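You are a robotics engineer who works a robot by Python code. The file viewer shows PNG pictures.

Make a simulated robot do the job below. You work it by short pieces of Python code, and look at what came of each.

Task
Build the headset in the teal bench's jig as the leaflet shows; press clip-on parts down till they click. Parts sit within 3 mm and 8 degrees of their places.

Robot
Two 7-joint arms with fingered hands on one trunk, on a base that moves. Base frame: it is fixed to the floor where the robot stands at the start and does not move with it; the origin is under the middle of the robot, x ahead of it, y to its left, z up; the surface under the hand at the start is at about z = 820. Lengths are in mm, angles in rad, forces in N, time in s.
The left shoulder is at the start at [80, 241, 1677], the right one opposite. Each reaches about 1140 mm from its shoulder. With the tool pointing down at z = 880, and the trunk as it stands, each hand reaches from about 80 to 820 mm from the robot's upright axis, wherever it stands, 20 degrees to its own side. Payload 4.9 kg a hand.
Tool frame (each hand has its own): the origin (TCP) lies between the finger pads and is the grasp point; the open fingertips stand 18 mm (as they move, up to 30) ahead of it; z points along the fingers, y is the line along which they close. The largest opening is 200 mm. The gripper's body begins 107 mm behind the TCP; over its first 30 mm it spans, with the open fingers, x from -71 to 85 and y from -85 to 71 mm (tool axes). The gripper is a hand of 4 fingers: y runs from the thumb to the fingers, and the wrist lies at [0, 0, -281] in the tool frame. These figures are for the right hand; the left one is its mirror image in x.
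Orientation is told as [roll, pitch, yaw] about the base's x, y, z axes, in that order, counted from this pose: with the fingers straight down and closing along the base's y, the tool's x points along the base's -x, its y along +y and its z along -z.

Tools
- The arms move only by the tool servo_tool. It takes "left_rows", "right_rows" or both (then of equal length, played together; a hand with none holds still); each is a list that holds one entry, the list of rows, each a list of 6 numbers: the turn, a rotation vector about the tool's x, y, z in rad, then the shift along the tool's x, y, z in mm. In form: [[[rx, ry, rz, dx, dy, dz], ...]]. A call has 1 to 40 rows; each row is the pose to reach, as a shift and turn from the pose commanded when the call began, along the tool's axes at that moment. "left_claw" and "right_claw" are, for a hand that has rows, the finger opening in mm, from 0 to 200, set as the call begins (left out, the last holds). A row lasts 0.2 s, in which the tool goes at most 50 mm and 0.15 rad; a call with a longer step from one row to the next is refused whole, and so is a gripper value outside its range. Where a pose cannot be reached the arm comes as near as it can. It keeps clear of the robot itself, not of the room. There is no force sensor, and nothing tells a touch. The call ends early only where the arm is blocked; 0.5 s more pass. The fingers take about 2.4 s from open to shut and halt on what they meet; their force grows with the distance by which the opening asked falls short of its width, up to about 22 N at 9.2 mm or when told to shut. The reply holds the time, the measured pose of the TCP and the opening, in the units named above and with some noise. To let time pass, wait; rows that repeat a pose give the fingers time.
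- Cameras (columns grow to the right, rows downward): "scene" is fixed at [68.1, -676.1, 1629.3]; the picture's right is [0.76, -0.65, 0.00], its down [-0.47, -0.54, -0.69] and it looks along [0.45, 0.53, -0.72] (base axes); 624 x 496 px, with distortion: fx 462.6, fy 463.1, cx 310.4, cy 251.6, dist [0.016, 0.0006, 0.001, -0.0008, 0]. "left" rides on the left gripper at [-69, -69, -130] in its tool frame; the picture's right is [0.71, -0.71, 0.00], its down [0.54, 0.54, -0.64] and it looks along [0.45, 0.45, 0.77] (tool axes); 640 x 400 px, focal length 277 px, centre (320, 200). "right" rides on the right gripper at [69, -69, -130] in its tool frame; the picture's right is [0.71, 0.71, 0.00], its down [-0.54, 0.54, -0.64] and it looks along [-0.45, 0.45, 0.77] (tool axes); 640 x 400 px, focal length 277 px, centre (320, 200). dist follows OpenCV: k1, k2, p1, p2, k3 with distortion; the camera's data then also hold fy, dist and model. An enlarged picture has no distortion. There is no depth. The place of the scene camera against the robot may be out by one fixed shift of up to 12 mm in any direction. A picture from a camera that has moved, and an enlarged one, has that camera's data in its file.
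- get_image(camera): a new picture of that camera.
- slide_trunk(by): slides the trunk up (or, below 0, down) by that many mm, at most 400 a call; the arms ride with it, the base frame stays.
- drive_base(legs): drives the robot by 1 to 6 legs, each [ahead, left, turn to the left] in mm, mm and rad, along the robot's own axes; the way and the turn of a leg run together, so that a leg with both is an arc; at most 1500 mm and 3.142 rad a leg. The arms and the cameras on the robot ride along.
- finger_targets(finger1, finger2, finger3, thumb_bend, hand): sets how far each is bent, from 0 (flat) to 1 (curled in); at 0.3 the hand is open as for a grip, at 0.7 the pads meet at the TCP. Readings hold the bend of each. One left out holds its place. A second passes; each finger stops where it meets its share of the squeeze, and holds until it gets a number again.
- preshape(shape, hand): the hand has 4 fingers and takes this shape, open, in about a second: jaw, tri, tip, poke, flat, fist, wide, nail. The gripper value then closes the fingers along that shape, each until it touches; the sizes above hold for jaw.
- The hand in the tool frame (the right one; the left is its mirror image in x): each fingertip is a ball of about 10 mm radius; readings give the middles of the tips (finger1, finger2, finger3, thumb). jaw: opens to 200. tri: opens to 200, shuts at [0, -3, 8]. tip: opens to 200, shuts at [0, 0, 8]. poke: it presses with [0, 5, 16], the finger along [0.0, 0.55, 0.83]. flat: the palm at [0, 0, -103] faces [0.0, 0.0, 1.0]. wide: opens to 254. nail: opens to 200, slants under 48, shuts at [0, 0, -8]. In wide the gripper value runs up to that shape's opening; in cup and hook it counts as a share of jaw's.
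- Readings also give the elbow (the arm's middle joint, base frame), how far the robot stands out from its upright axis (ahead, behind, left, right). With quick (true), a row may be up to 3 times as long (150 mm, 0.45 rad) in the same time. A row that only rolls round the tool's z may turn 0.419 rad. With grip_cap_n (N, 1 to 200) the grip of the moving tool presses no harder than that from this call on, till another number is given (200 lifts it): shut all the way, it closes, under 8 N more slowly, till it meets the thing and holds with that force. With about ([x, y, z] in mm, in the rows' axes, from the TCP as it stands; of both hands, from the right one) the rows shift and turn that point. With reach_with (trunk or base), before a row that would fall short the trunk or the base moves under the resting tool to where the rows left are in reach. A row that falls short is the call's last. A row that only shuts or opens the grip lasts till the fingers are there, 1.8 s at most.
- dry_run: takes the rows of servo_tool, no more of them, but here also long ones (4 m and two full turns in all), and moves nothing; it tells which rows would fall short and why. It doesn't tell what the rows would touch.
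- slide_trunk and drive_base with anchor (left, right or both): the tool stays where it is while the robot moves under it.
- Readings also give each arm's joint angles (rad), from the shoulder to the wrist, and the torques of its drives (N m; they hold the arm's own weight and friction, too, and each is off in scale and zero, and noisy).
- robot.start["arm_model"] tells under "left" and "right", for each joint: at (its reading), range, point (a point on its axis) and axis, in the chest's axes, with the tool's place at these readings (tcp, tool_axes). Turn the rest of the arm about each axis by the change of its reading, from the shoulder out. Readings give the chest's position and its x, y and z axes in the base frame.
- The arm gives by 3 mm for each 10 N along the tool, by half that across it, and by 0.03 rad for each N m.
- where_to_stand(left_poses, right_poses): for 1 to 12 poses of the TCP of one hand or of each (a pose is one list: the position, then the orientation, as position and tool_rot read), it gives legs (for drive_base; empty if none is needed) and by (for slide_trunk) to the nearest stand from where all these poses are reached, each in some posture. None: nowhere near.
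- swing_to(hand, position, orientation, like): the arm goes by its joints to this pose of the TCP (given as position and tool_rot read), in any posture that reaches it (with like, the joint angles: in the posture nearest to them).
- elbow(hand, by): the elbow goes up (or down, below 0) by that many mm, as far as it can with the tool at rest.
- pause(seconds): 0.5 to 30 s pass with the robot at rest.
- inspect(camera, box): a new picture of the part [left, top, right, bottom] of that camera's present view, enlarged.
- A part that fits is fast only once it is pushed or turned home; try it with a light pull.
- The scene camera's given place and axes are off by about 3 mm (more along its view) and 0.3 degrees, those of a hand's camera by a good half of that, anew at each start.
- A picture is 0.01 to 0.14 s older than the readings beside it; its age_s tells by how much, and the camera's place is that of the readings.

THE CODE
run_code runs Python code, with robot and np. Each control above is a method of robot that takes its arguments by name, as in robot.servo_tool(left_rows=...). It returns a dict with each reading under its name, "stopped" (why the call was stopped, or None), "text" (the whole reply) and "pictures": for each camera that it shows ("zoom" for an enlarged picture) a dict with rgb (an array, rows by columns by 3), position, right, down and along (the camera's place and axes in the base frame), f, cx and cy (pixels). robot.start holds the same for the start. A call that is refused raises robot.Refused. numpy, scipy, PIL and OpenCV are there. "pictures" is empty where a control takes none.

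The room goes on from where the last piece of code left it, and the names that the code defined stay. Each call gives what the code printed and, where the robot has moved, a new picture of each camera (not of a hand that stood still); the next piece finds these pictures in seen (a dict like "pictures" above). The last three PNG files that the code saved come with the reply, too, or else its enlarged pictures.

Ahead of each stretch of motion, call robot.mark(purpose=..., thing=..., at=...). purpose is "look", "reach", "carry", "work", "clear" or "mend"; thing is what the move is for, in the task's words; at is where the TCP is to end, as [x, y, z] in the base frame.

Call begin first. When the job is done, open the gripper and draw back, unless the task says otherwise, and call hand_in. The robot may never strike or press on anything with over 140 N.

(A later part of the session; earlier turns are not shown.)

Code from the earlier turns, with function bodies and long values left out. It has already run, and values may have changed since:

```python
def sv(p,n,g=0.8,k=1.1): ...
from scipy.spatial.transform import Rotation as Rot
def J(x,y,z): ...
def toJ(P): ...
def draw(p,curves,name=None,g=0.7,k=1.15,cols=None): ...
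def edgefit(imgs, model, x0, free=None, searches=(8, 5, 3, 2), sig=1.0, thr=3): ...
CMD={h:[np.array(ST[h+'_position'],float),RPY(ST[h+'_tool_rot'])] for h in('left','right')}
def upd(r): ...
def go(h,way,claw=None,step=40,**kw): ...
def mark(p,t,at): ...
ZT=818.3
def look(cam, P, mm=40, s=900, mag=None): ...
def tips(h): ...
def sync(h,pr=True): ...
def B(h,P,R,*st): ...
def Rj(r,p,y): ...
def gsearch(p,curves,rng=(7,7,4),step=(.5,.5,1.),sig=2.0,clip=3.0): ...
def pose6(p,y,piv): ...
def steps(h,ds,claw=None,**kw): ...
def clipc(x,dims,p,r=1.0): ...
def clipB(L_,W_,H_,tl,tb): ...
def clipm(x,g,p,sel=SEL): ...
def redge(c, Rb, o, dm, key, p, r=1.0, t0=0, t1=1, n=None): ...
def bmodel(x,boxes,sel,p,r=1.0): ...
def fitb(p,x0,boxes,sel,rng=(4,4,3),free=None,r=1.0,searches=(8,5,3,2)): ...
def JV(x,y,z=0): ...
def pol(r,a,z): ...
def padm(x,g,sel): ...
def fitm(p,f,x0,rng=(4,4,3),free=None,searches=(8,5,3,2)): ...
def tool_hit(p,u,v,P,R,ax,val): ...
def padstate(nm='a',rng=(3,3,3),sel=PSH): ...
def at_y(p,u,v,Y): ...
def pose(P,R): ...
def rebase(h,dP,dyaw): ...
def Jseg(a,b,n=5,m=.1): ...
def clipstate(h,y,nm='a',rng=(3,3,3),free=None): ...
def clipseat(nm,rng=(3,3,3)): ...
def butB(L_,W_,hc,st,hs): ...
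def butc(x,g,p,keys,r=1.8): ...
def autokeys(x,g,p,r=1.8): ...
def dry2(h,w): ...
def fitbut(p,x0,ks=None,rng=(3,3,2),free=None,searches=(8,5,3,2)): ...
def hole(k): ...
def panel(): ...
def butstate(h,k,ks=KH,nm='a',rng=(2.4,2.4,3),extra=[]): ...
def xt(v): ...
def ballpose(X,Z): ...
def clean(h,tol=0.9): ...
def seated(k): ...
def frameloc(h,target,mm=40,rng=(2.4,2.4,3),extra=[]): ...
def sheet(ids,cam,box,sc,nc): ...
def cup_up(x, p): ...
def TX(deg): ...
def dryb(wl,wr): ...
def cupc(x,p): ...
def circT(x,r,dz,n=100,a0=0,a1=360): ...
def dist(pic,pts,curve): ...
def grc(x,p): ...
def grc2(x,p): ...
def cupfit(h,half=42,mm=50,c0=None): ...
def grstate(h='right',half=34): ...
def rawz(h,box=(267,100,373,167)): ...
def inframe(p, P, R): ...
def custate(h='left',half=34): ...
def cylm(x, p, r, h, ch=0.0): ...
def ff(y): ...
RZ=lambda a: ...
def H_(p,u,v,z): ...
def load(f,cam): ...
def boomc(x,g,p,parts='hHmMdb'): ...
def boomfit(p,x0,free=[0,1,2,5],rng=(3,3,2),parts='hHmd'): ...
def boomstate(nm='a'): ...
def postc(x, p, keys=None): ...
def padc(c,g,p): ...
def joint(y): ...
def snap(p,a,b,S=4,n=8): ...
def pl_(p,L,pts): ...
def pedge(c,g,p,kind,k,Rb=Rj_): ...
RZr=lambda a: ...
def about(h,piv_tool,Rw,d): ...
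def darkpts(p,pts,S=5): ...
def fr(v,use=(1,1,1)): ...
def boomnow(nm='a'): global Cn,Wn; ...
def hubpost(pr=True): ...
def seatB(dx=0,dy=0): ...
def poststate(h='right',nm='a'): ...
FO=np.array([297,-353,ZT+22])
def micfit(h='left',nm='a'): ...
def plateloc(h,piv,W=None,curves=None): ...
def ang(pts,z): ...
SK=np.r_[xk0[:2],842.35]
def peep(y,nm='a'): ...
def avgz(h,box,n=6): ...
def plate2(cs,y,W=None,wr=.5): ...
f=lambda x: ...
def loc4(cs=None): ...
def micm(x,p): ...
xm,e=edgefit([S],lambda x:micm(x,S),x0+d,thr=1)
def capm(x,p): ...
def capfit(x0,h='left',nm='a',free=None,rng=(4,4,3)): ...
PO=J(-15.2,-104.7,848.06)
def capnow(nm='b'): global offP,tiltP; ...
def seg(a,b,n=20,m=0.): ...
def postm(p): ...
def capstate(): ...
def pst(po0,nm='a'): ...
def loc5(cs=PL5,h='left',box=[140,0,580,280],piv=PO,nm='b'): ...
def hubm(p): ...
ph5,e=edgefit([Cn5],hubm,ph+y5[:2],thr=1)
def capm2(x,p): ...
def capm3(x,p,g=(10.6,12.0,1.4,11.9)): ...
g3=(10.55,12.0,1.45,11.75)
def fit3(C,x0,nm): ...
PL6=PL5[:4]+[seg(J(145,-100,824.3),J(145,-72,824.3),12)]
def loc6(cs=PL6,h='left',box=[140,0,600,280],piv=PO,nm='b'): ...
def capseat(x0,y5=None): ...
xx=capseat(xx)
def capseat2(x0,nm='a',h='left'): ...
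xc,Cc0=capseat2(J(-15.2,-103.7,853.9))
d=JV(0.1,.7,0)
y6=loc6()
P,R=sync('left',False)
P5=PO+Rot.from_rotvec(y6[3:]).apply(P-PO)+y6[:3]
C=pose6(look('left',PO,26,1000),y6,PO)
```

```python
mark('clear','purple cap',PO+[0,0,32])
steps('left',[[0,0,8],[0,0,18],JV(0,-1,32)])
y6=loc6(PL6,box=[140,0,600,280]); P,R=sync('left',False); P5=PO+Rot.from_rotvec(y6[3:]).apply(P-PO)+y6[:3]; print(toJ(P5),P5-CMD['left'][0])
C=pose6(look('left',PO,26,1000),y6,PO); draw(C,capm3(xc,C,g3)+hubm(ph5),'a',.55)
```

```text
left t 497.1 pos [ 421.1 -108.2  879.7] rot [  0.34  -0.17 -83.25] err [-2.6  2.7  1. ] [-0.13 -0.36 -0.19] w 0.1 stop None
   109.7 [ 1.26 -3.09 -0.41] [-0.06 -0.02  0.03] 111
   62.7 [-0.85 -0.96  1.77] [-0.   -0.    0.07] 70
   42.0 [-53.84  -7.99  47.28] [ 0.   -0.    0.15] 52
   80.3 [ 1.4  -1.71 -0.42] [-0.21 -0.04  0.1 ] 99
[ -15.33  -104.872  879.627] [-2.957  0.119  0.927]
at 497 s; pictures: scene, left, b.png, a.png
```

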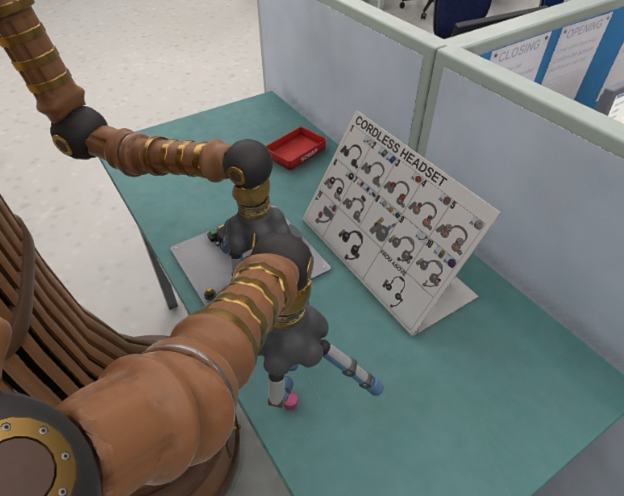

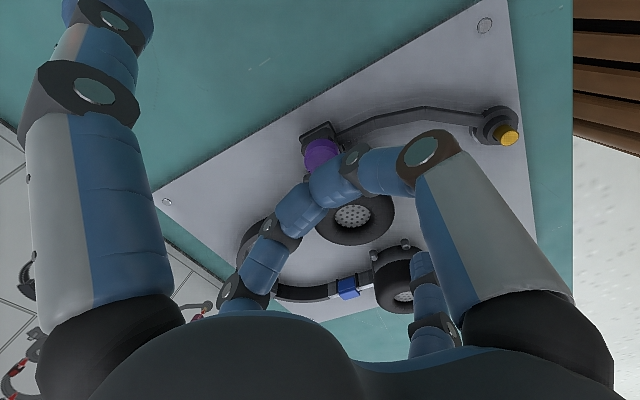

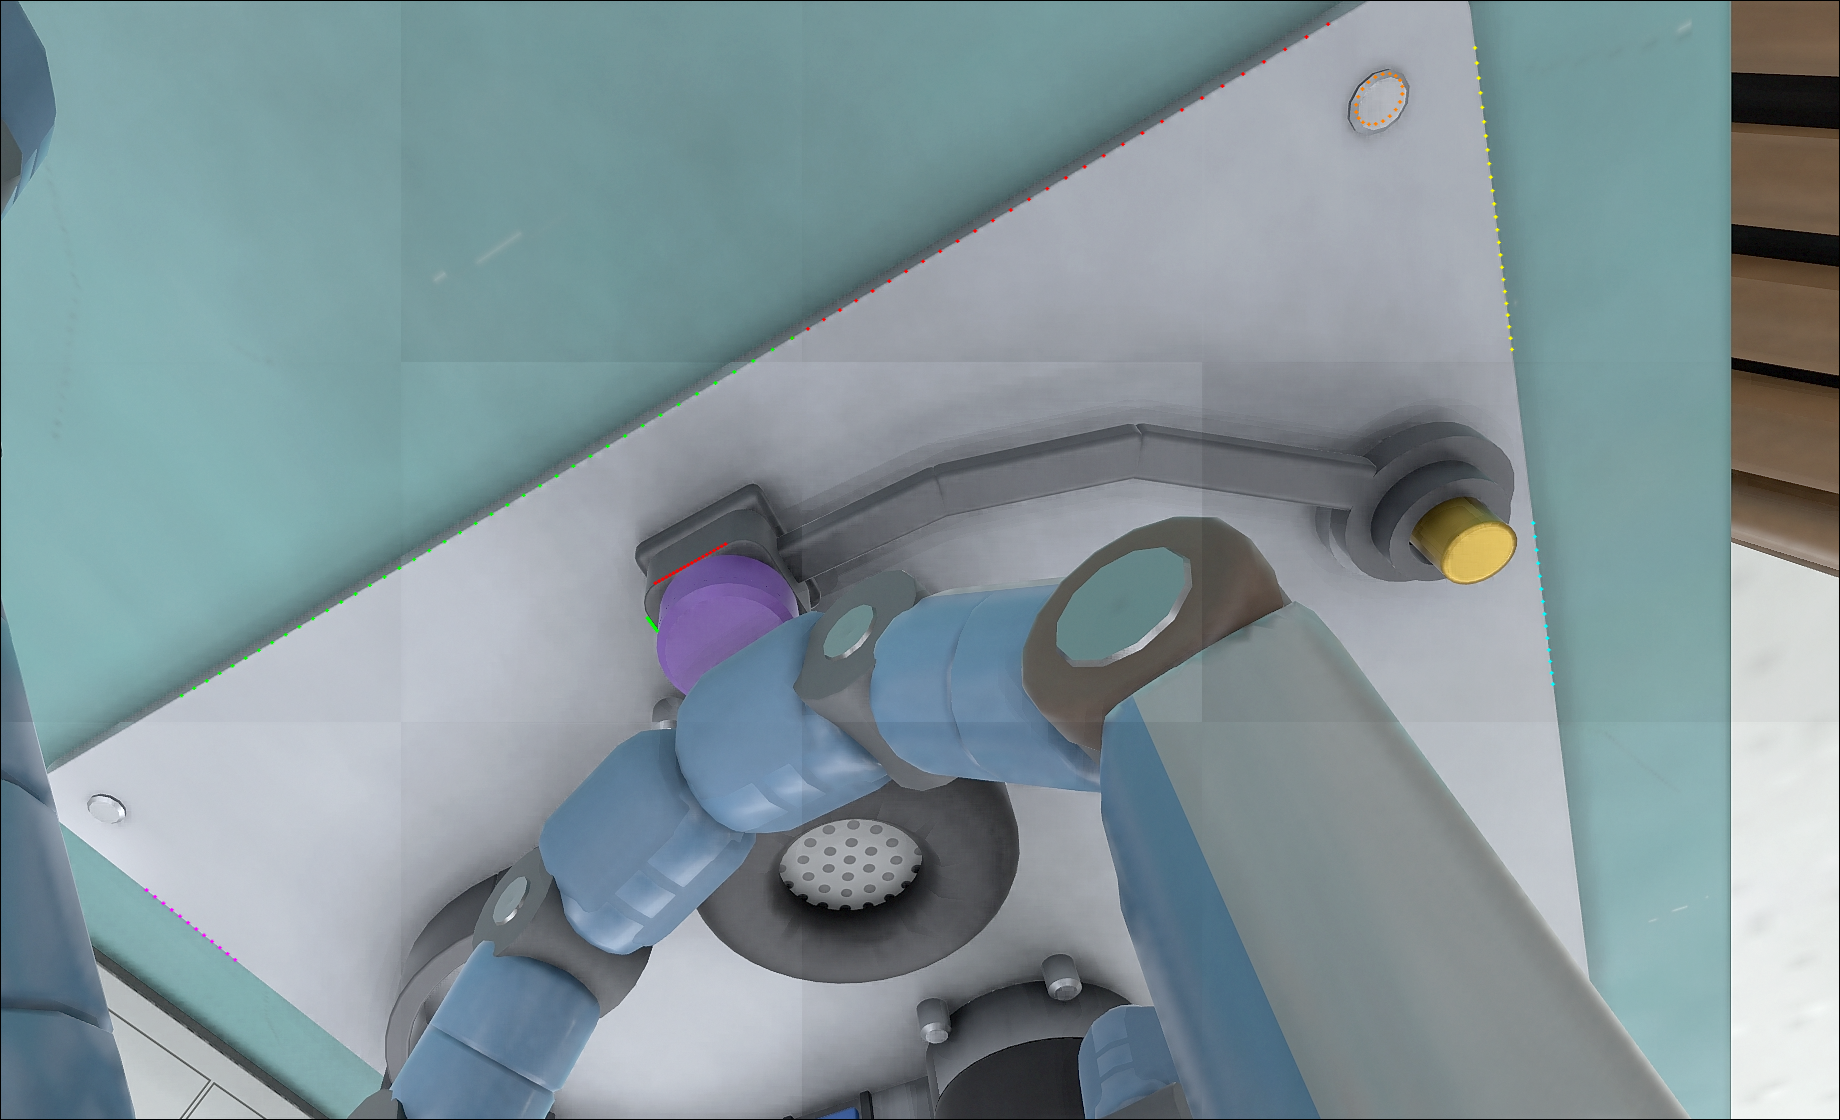

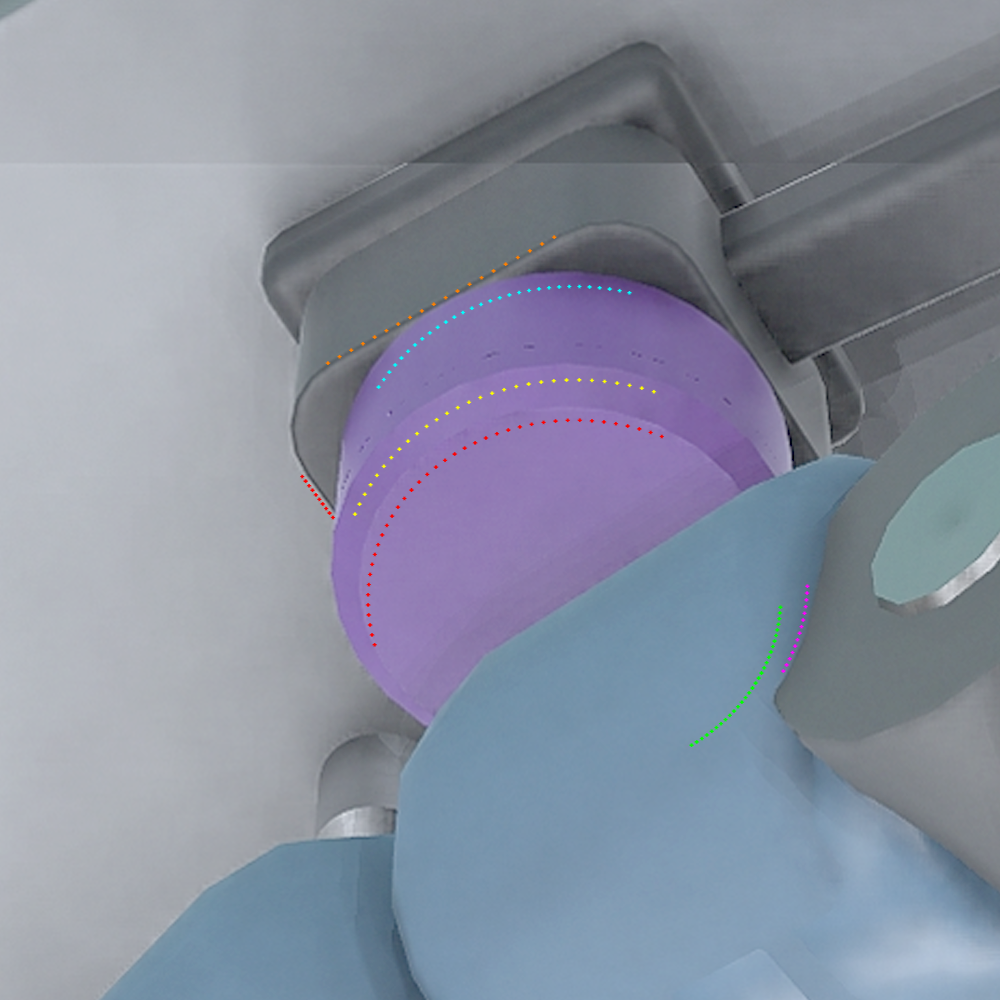

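```python
wl=[B('left',J(-20,-95,925),Rj(0,0,-80)),B('left',J(-70,230,975),Rj(0,0,-165))]
dry2('left',wl)
mark('clear','purple cap',J(-70,230,975))
go('left',wl[:1],step=25)
go('left',wl[1:],claw=150,grip_cap_n=200)
mark('reach','pink foam',np.r_[FO[:2],880])
r=upd(robot.preshape(shape='jaw',hand='right')); tips('right'); print(FO, CMD['right'][0])
C=look('right',np.r_[FO[:2],835],30,900); sv(C,'a',.8)
```

```text
every row is in reach
left fingertips at the last pose, as now bent (base frame): [[300.0, 217.0, 970.0], [415.0, 223.0, 985.0], [529.0, 244.0, 970.0], [413.0, 236.0, 985.0]]
left t 498.0 pos [417.1 -97.8 929. ] rot [  0.46  -0.4  -88.12] err [-3.   3.5  2.6] [-0.39 -0.47 -0.06] w 0.1 stop None
left t 501.0 pos [412.2 230.1 976.4] rot [   0.17   -0.11 -173.09] err [-3.9  2.6  0. ] [-0.18  0.09 -0.04] w 147.3 stop None
right w 193.2 [[110.4, 0.6, 8.1], [-0.2, 99.1, 11.5], [-112.8, -0.4, 7.1], [-0.5, -106.1, 10.3]] [0.29, 0.34, 0.28, 0.32]
[ 297.  -353.   840.3] [ 303.5 -343.3  902.8]
at 502 s; pictures: scene, right, left, a.png
```

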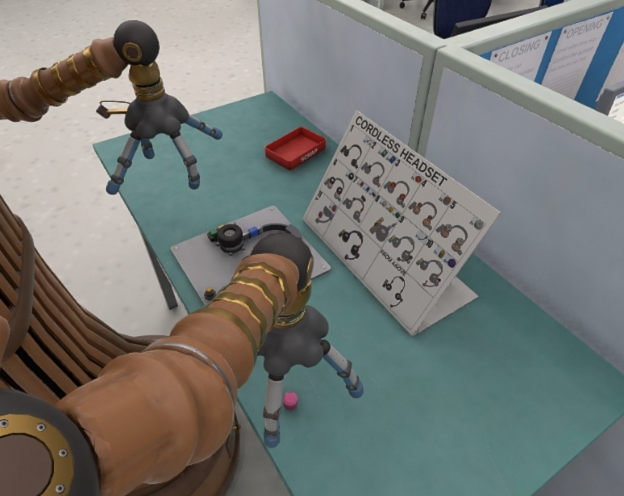

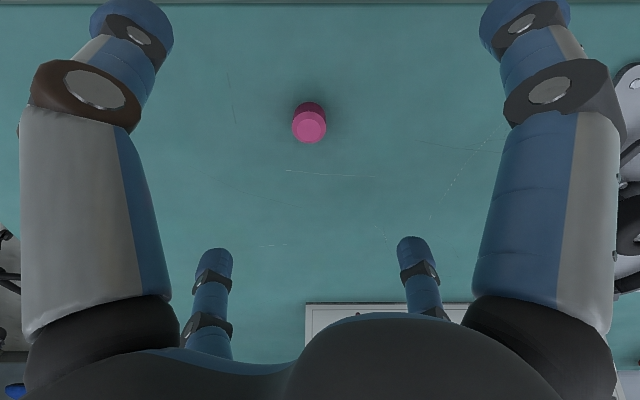

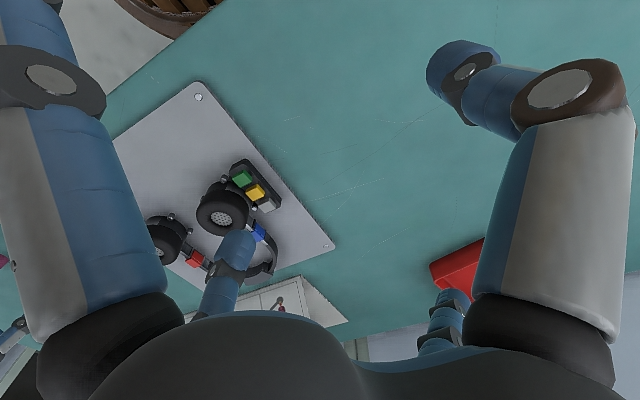

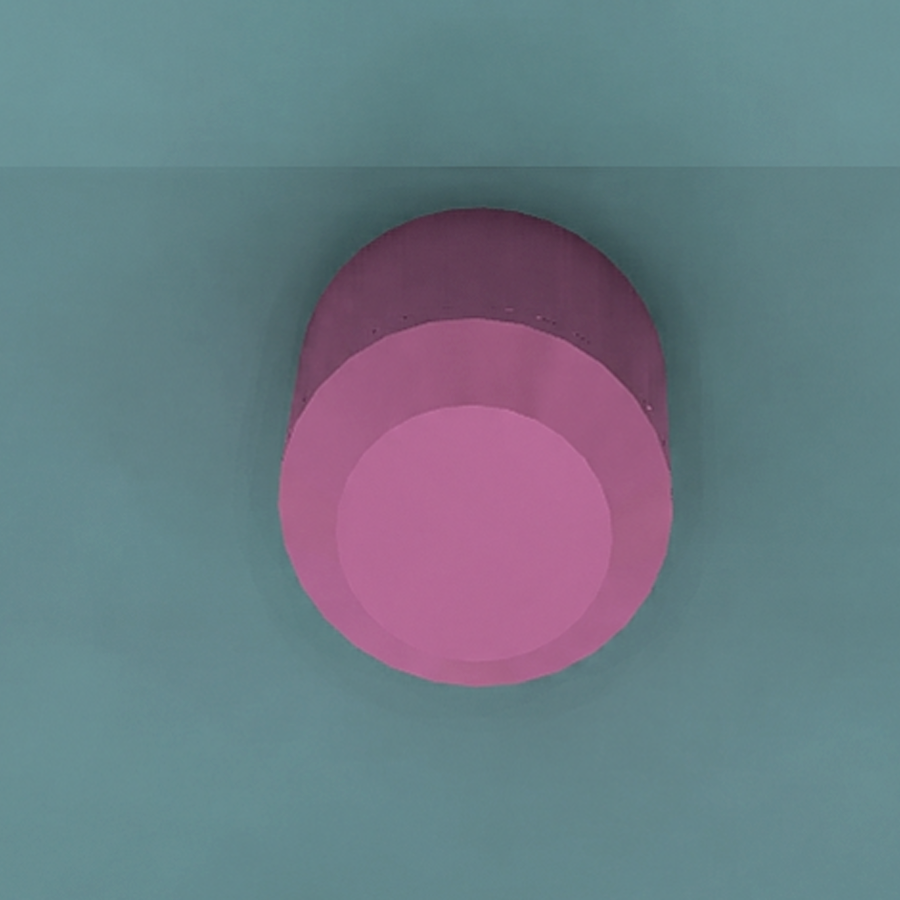

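```python
P,R=sync('right')
Sf=look('scene',np.r_[FO[:2],832],24,900); Cf=look('right',np.r_[FO[:2],832],24,900)
def foam(x,p,g):
    # x: top centre (+tilt); g: r_top, r, chamfer height, height
    x=np.r_[x[:3],0,0] if len(x)==3 else x
    Rb=Rot.from_rotvec([x[3],x[4],0]).as_matrix(); o=Rb.T@(p['position']-x[:3]); az=np.degrees(np.arctan2(o[1],o[0]))
    return [circT(x,g[0],0,40),circT(x,g[1],-g[2],50),circT(x,g[1],-g[3],30,az-70,az+70)]
res={}
for nm,Cx in (('a',Cf),('b',Sf)):
    f=lambda v:foam(np.r_[v[:2],ZT+v[5]],Cx,v[2:6])
    v=np.r_[FO[:2],9,13,4,24.]; d,s=gsearch(Cx,f(v),(4,4,0)); v[:2]+=d[:2]
    v,e=edgefit([Cx],f,v,thr=1,searches=(25,15,8,5,3)); print(v.round(2),e); draw(Cx,f(v),nm,.8); res[nm]=v
```

```text
right now [ 305.29 -344.42  905.8 ] [  0.03   0.2  -53.14] off [ 1.79 -1.12  3.  ] [ 0.18  0.1  -0.14] 0
[ 300.29 -351.74    9.06   13.1     4.02   23.29] (0.24, 118, 120)
[ 297.1  -353.21    9.     13.01    3.97   22.89] (0.25, 106, 108)
at 502 s; pictures: a.png, b.png
```

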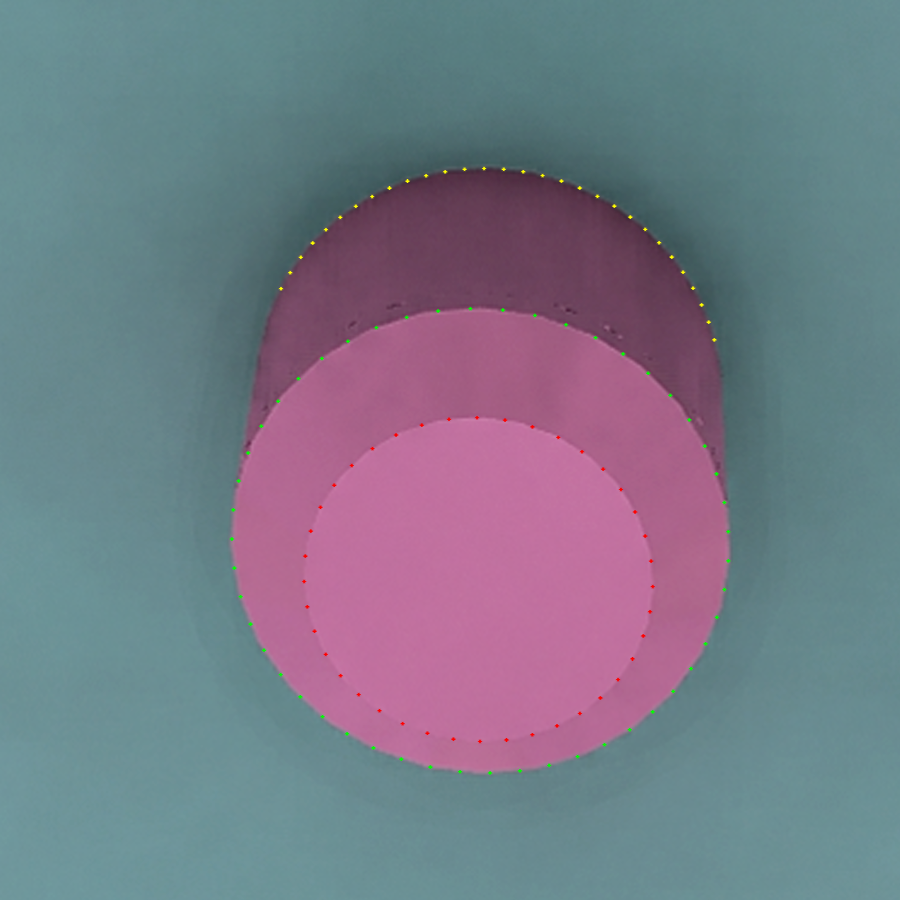

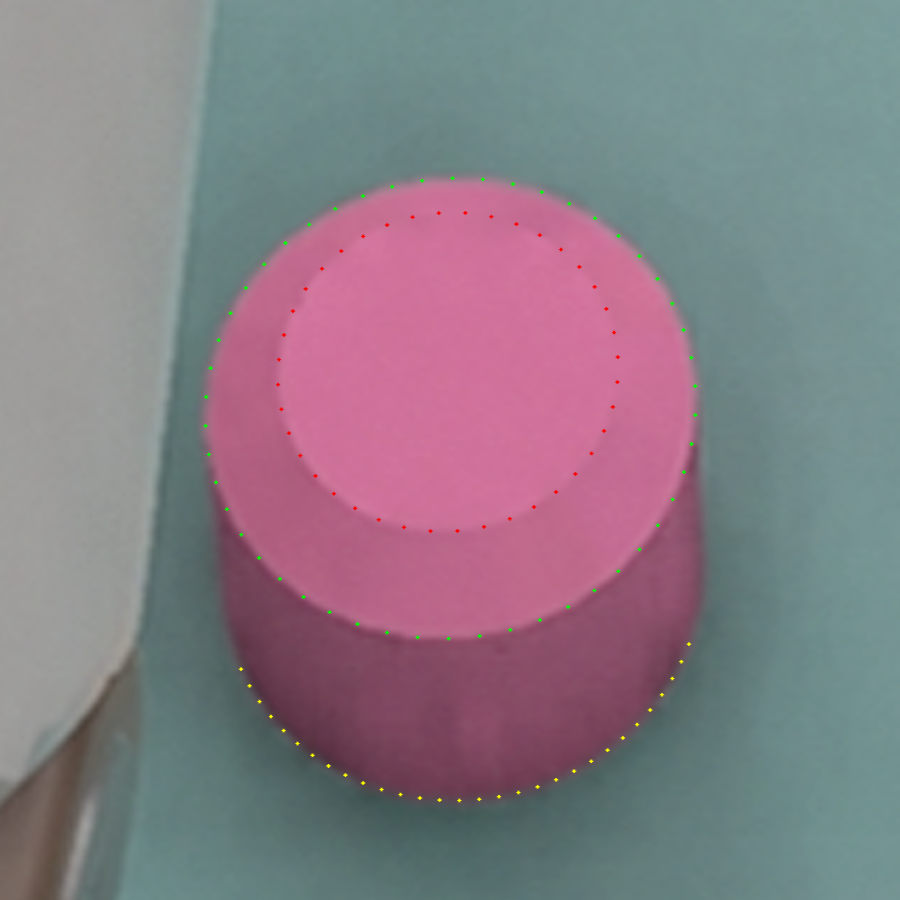

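```python
gF=(9,13,4,23)
def foamfit(x0,nm='a',rng=(3,3,3),model=foam):
    P,R=sync('right',False); C=look('right',x0[:3]+[0,0,-8],26,900); f=lambda x:model(x,C,gF)
    x0=np.array(x0,float); d,s=gsearch(C,f(x0),rng); x0[:3]+=d; x,e=edgefit([C],f,x0,thr=1)
    print('foam',toJ(x[:3]).round(2),np.degrees(x[3:]).round(1),e,'in tool',(R.T@(x[:3]-P)).round(2),'P-cmd',(P-CMD['right'][0]).round(2)); draw(C,f(x),nm,.8); return x,P,R
x,P,R=foamfit(np.r_[res['a'][:2],ZT+23.3])
mark('reach','pink foam',np.r_[FO[:2],841])
p0,R0_=CMD['right']; d=x-P
go('right',[(p0+np.r_[d[:2]*.7,-15],R0_,6),(p0+np.r_[d[:2],d[2]+20],R0_,6)],claw=44,grip_cap_n=200)
x,P,R=foamfit(x); tips('right')
```

```text
foam [-101.58 -360.29  843.14] [] (0.25, 118, 119) in tool [-2.48 -8.91 62.65] P-cmd [ 1.79 -1.12  3.  ]
right t 504.8 pos [ 297.9 -349.3  862.9] rot [  0.06   0.23 -53.23] err [0.1 1.1 2.8] [ 0.22  0.09 -0.23] w 47.0 stop None
foam [-103.08 -360.12  842.2 ] [] (0.26, 104, 108) in tool [-0.58 -0.24 19.93] P-cmd [ 0.2  -0.24  1.99]
right w 47.0 [[23.7, -0.4, 5.3], [0.0, 24.3, 4.7], [-23.6, 0.1, 5.5], [-0.1, -31.8, 6.2]] [0.66, 0.66, 0.65, 0.6]
at 505 s; pictures: scene, right, a.png
```

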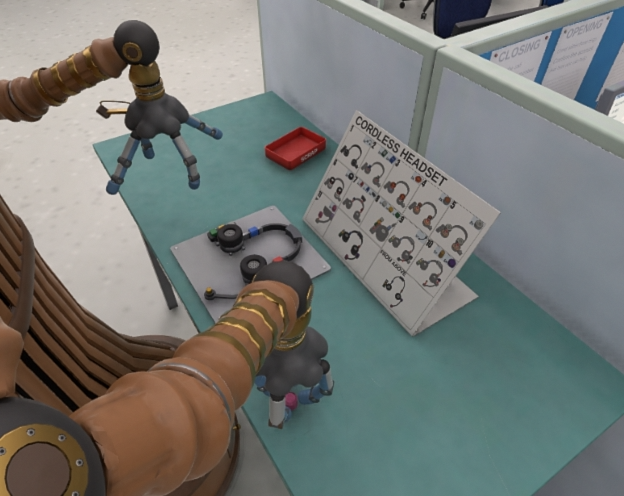

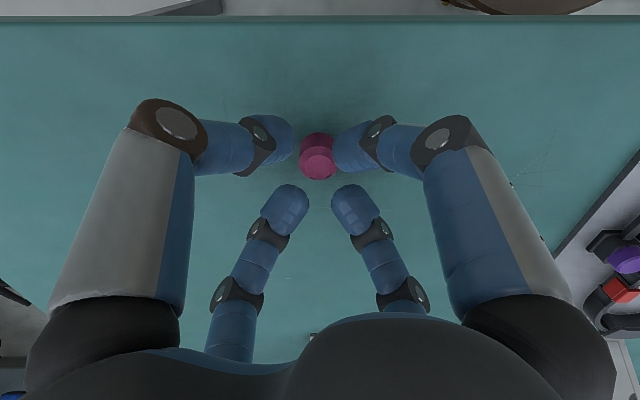

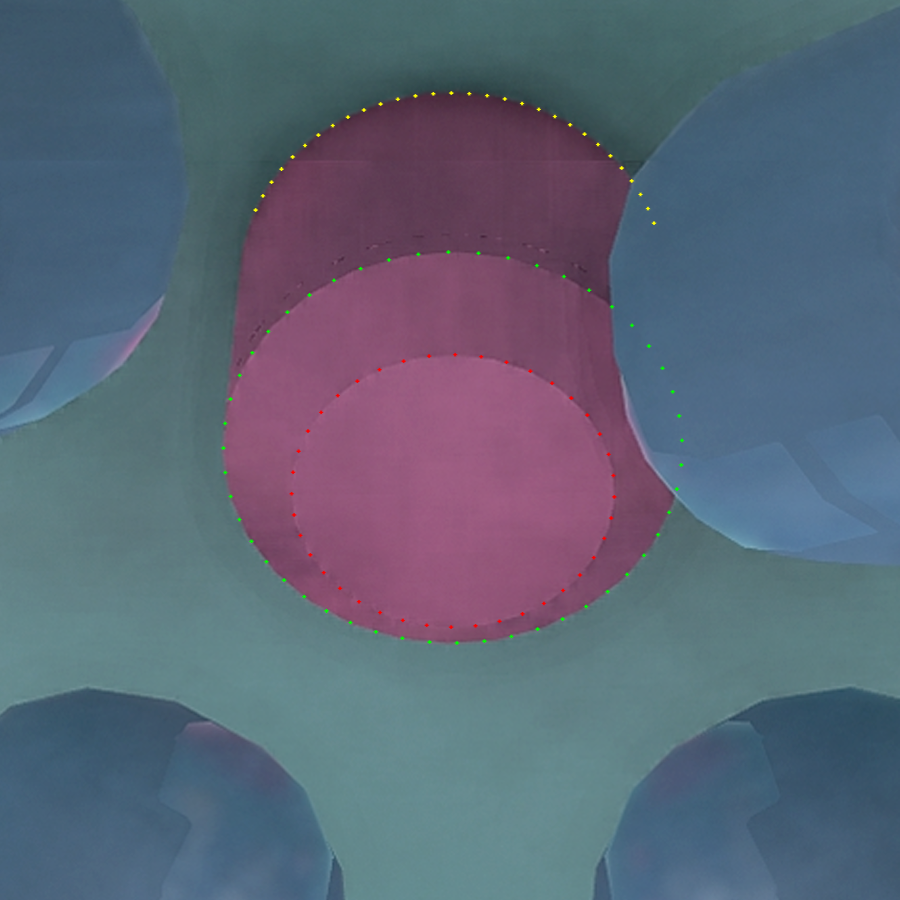

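```python
d=x-P; d[2]=0
steps('right',[d+[0,0,-2],d+[0,0,-5],d+[0,0,-10],d+[0,0,-16],d+[0,0,-21]],claw=52); tips('right')
x,P,R=foamfit(x,'b')
```

```text
right t 506.2 pos [ 298.4 -350.9  840.5] rot [  0.06   0.23 -53.23] err [0.5 0.  1.4] [ 0.22  0.09 -0.23] w 52.8 stop None
right w 52.8 [[35.7, -0.4, 7.5], [-0.5, 35.2, 8.1], [-36.0, 0.6, 7.9], [0.5, -35.4, 7.9]] [0.6, 0.6, 0.6, 0.59]
foam [-102.83 -361.08  841.6 ] [] (0.25, 119, 120) in tool [ 0.38 -1.3  -1.18] P-cmd [ 1.58 -0.75  1.29]
at 506 s; pictures: scene, right, b.png
```

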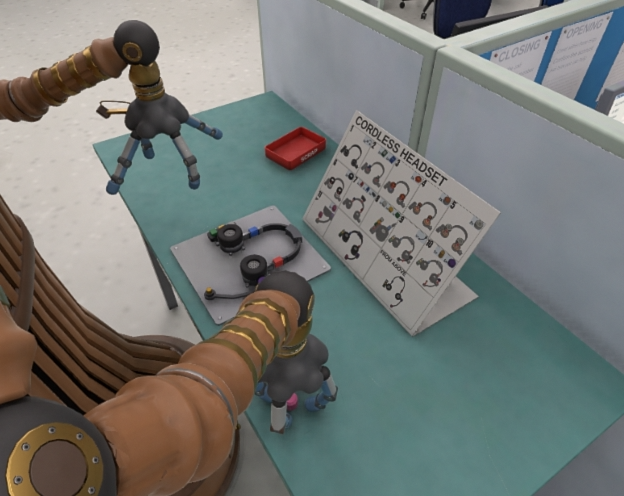

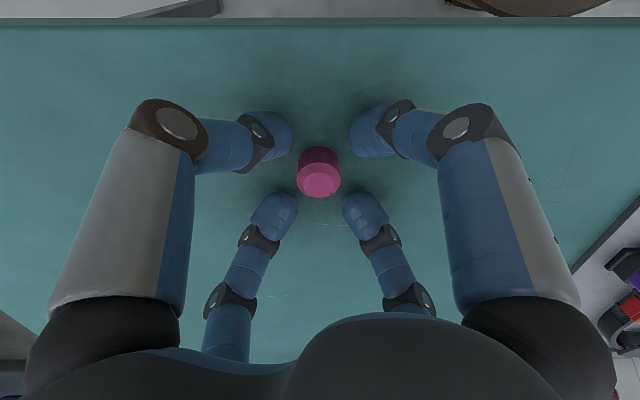

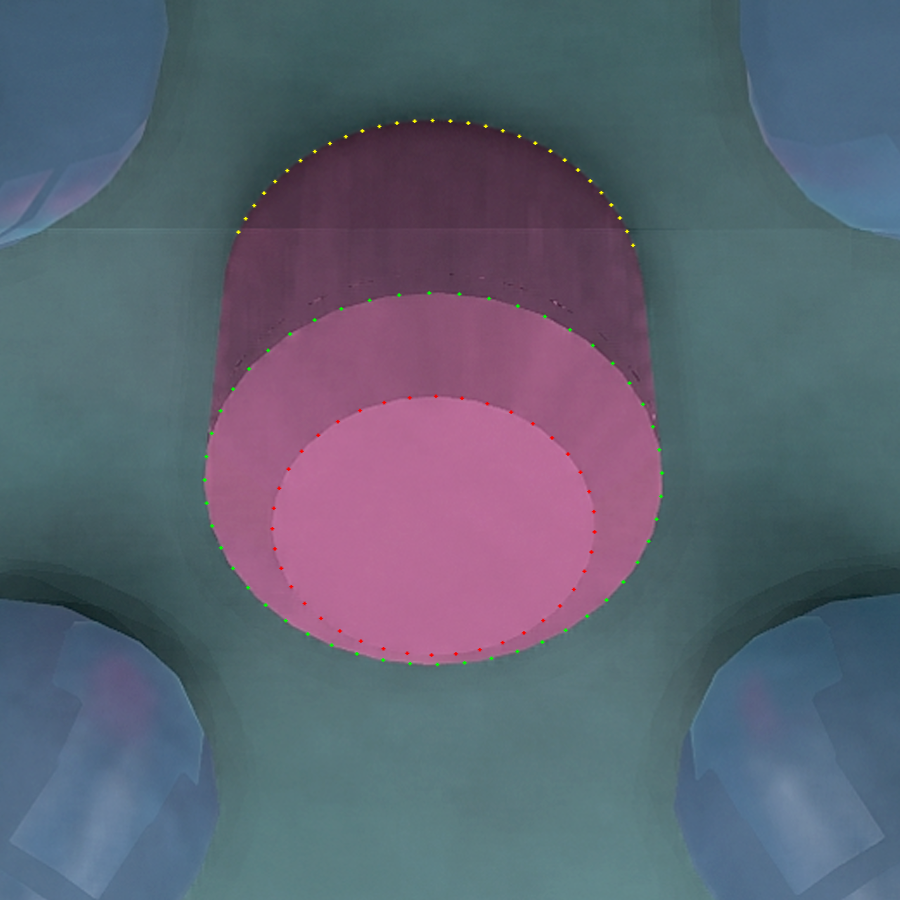

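```python
steps('right',[[0,0,0]],claw=0,grip_cap_n=7); tips('right')
S=look('scene',SK,22,900)
xm,e=edgefit([S],lambda x:micm(x,S),xm,thr=1); print('mic',toJ(xm),e)
draw(S,micm(xm,S),'b',.55)
sv(look('scene',J(-30,-20,840),125,1200),'c',.65)
def foam2(x,p,g):
    x=np.r_[x[:3],0,0] if len(x)==3 else x
    Rb=Rot.from_rotvec([x[3],x[4],0]).as_matrix(); o=Rb.T@(p['position']-x[:3]); az=np.degrees(np.arctan2(o[1],o[0]))
    return [circT(x,g[0],0,40),circT(x,g[1],-g[2],50),circT(x,g[1],-g[3],12,az-15,az+15)]
x,P,R=foamfit(np.r_[x,0,0],'a',(2,2,2),foam2)
```

```text
right t 507.9 pos [ 298.1 -351.1  840.7] rot [  0.06   0.23 -53.23] err [ 0.2 -0.2  1.6] [ 0.22  0.09 -0.23] w 24.1 stop None
right w 24.1 [[19.9, -0.1, 8.6], [-0.2, 18.7, 7.4], [-20.3, 0.6, 7.7], [-0.3, -22.0, 8.4]] [0.66, 0.66, 0.66, 0.65]
mic [-124.713  -60.539  850.405] (0.2, 153, 159)
foam [-103.01 -361.94  841.98] [ 0.  -0.4] (0.24, 99, 102) in tool [-0.01 -1.6  -1.34] P-cmd [ 1.28 -1.08  1.5 ]
at 508 s; pictures: scene, right, b.png, c.png, a.png
```

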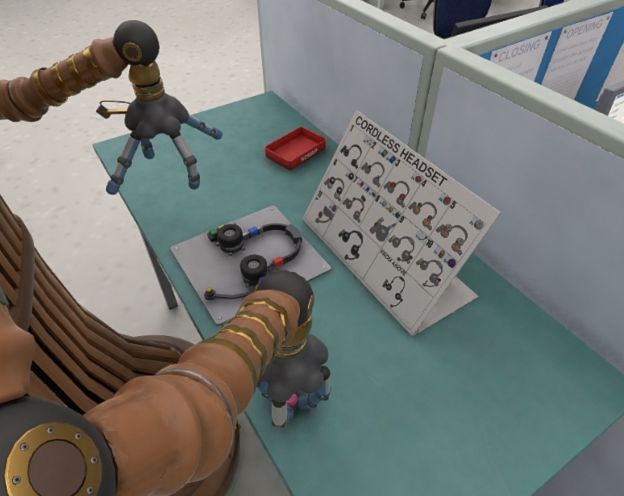

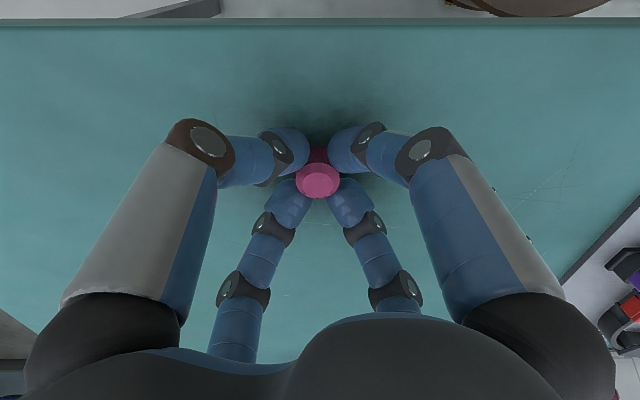

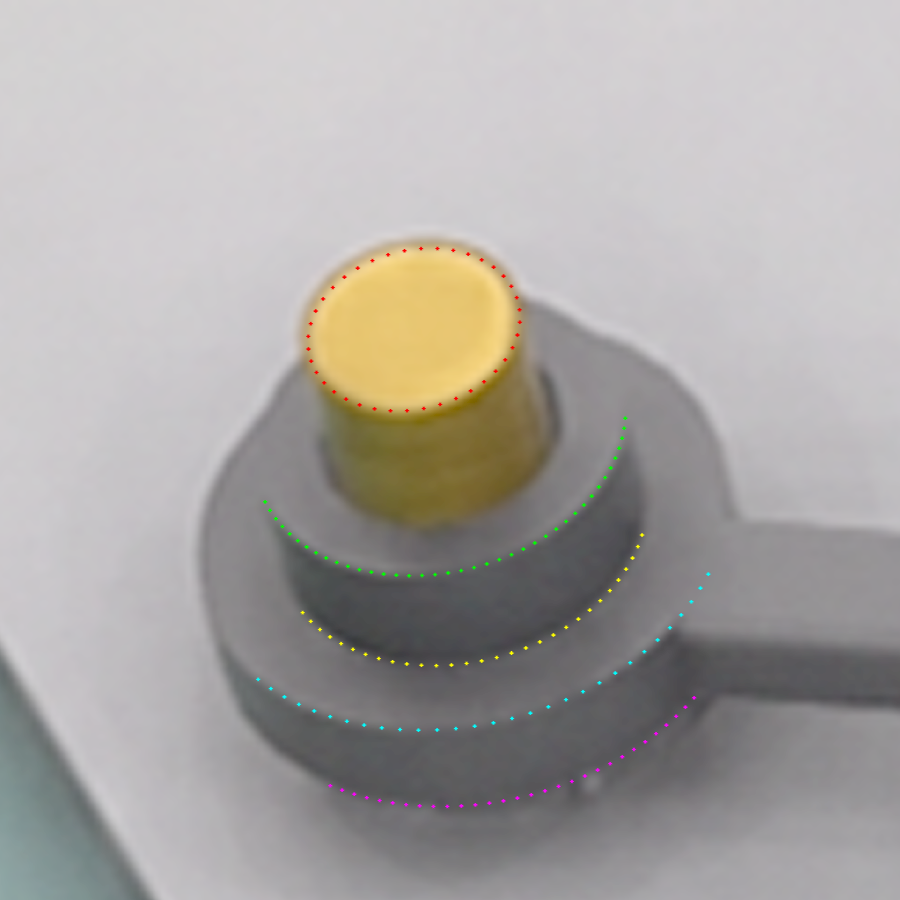

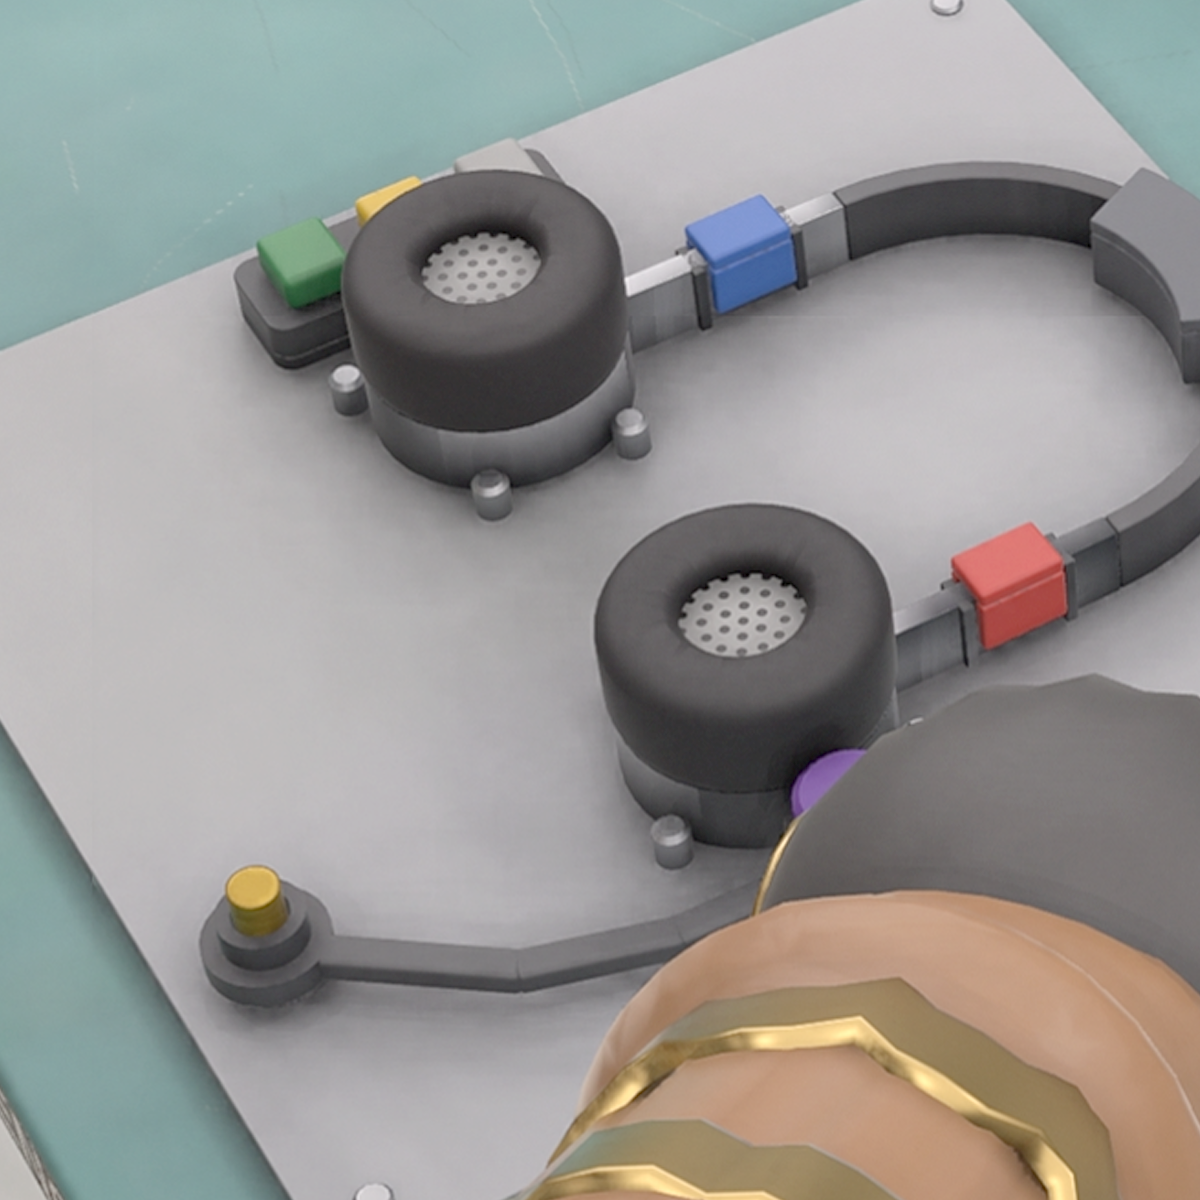

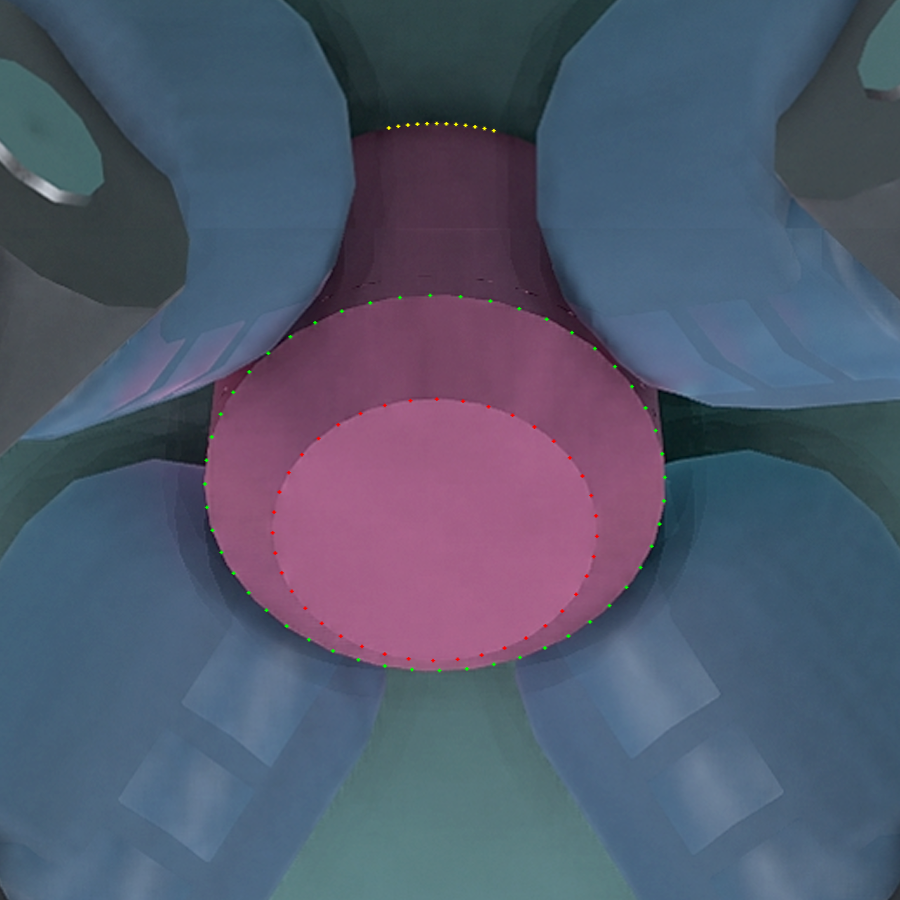

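```python
offF=R.T@(x[:3]-P); tiltF=R.T@np.r_[x[3:5],0]
MIC=J(-124.6,-60.55,835.4); RF=CMD['right'][1]
mark('carry','pink foam',MIC+[0,0,45])
tg=MIC+[0,0,23+22]-RF@offF
p0=CMD['right'][0]
go('right',[(p0+[0,0,20],RF,10),B('right',J(-108,-300,895),RF),B('right',tg+JV(0,-40,18),RF),B('right',tg,RF,20)])
tips('right')
PLR=[seg(J(-145,-120,824.3),J(-145,120,824.3),60),seg(J(-133,135,824.3),J(-80,135,824.3),24),seg(J(-134,-135,824.3),J(-126,-135,824.3),8),seg(J(-25,-135,824.3),J(20,-135,824.3),16)]
y6=loc6(PLR,'right',[200,80,640,300],MIC,'b')
P,R=sync('right',False); x,P,R=foamfit(np.r_[P+R@offF,(R@tiltF)[:2]],'a',(2,2,2),foam2)
```

```text
right t 511.7 pos [318.9 -49.7 880.9] rot [ -0.06   0.17 -53.23] err [-1.6  1.2  1.3] [ 0.1   0.15 -0.23] w 23.3 stop None
right w 23.3 [[17.5, 0.0, 7.8], [0.2, 18.5, 7.3], [-19.9, -0.8, 7.1], [0.4, -20.2, 7.0]] [0.67, 0.67, 0.67, 0.65]
   77.8 [-1.24 -1.44 -0.04] [ 0.01 -0.02 -0.06] 81
   78.8 [-1.22 -1.4  -0.08] [ 0.01 -0.02 -0.06] 81
   77.7 [-1.26 -1.48 -0.02] [ 0.01 -0.03 -0.06] 81
   77.7 [-1.24 -1.45 -0.06] [ 0.01 -0.03 -0.06] 81
foam [-122.22  -61.09  882.75] [ 0.8 -0.8] (0.23, 86, 96) in tool [-1.64 -0.46 -2.62] P-cmd [-0.11  0.06  0.57]
at 512 s; pictures: scene, right, b.png, a.png
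```

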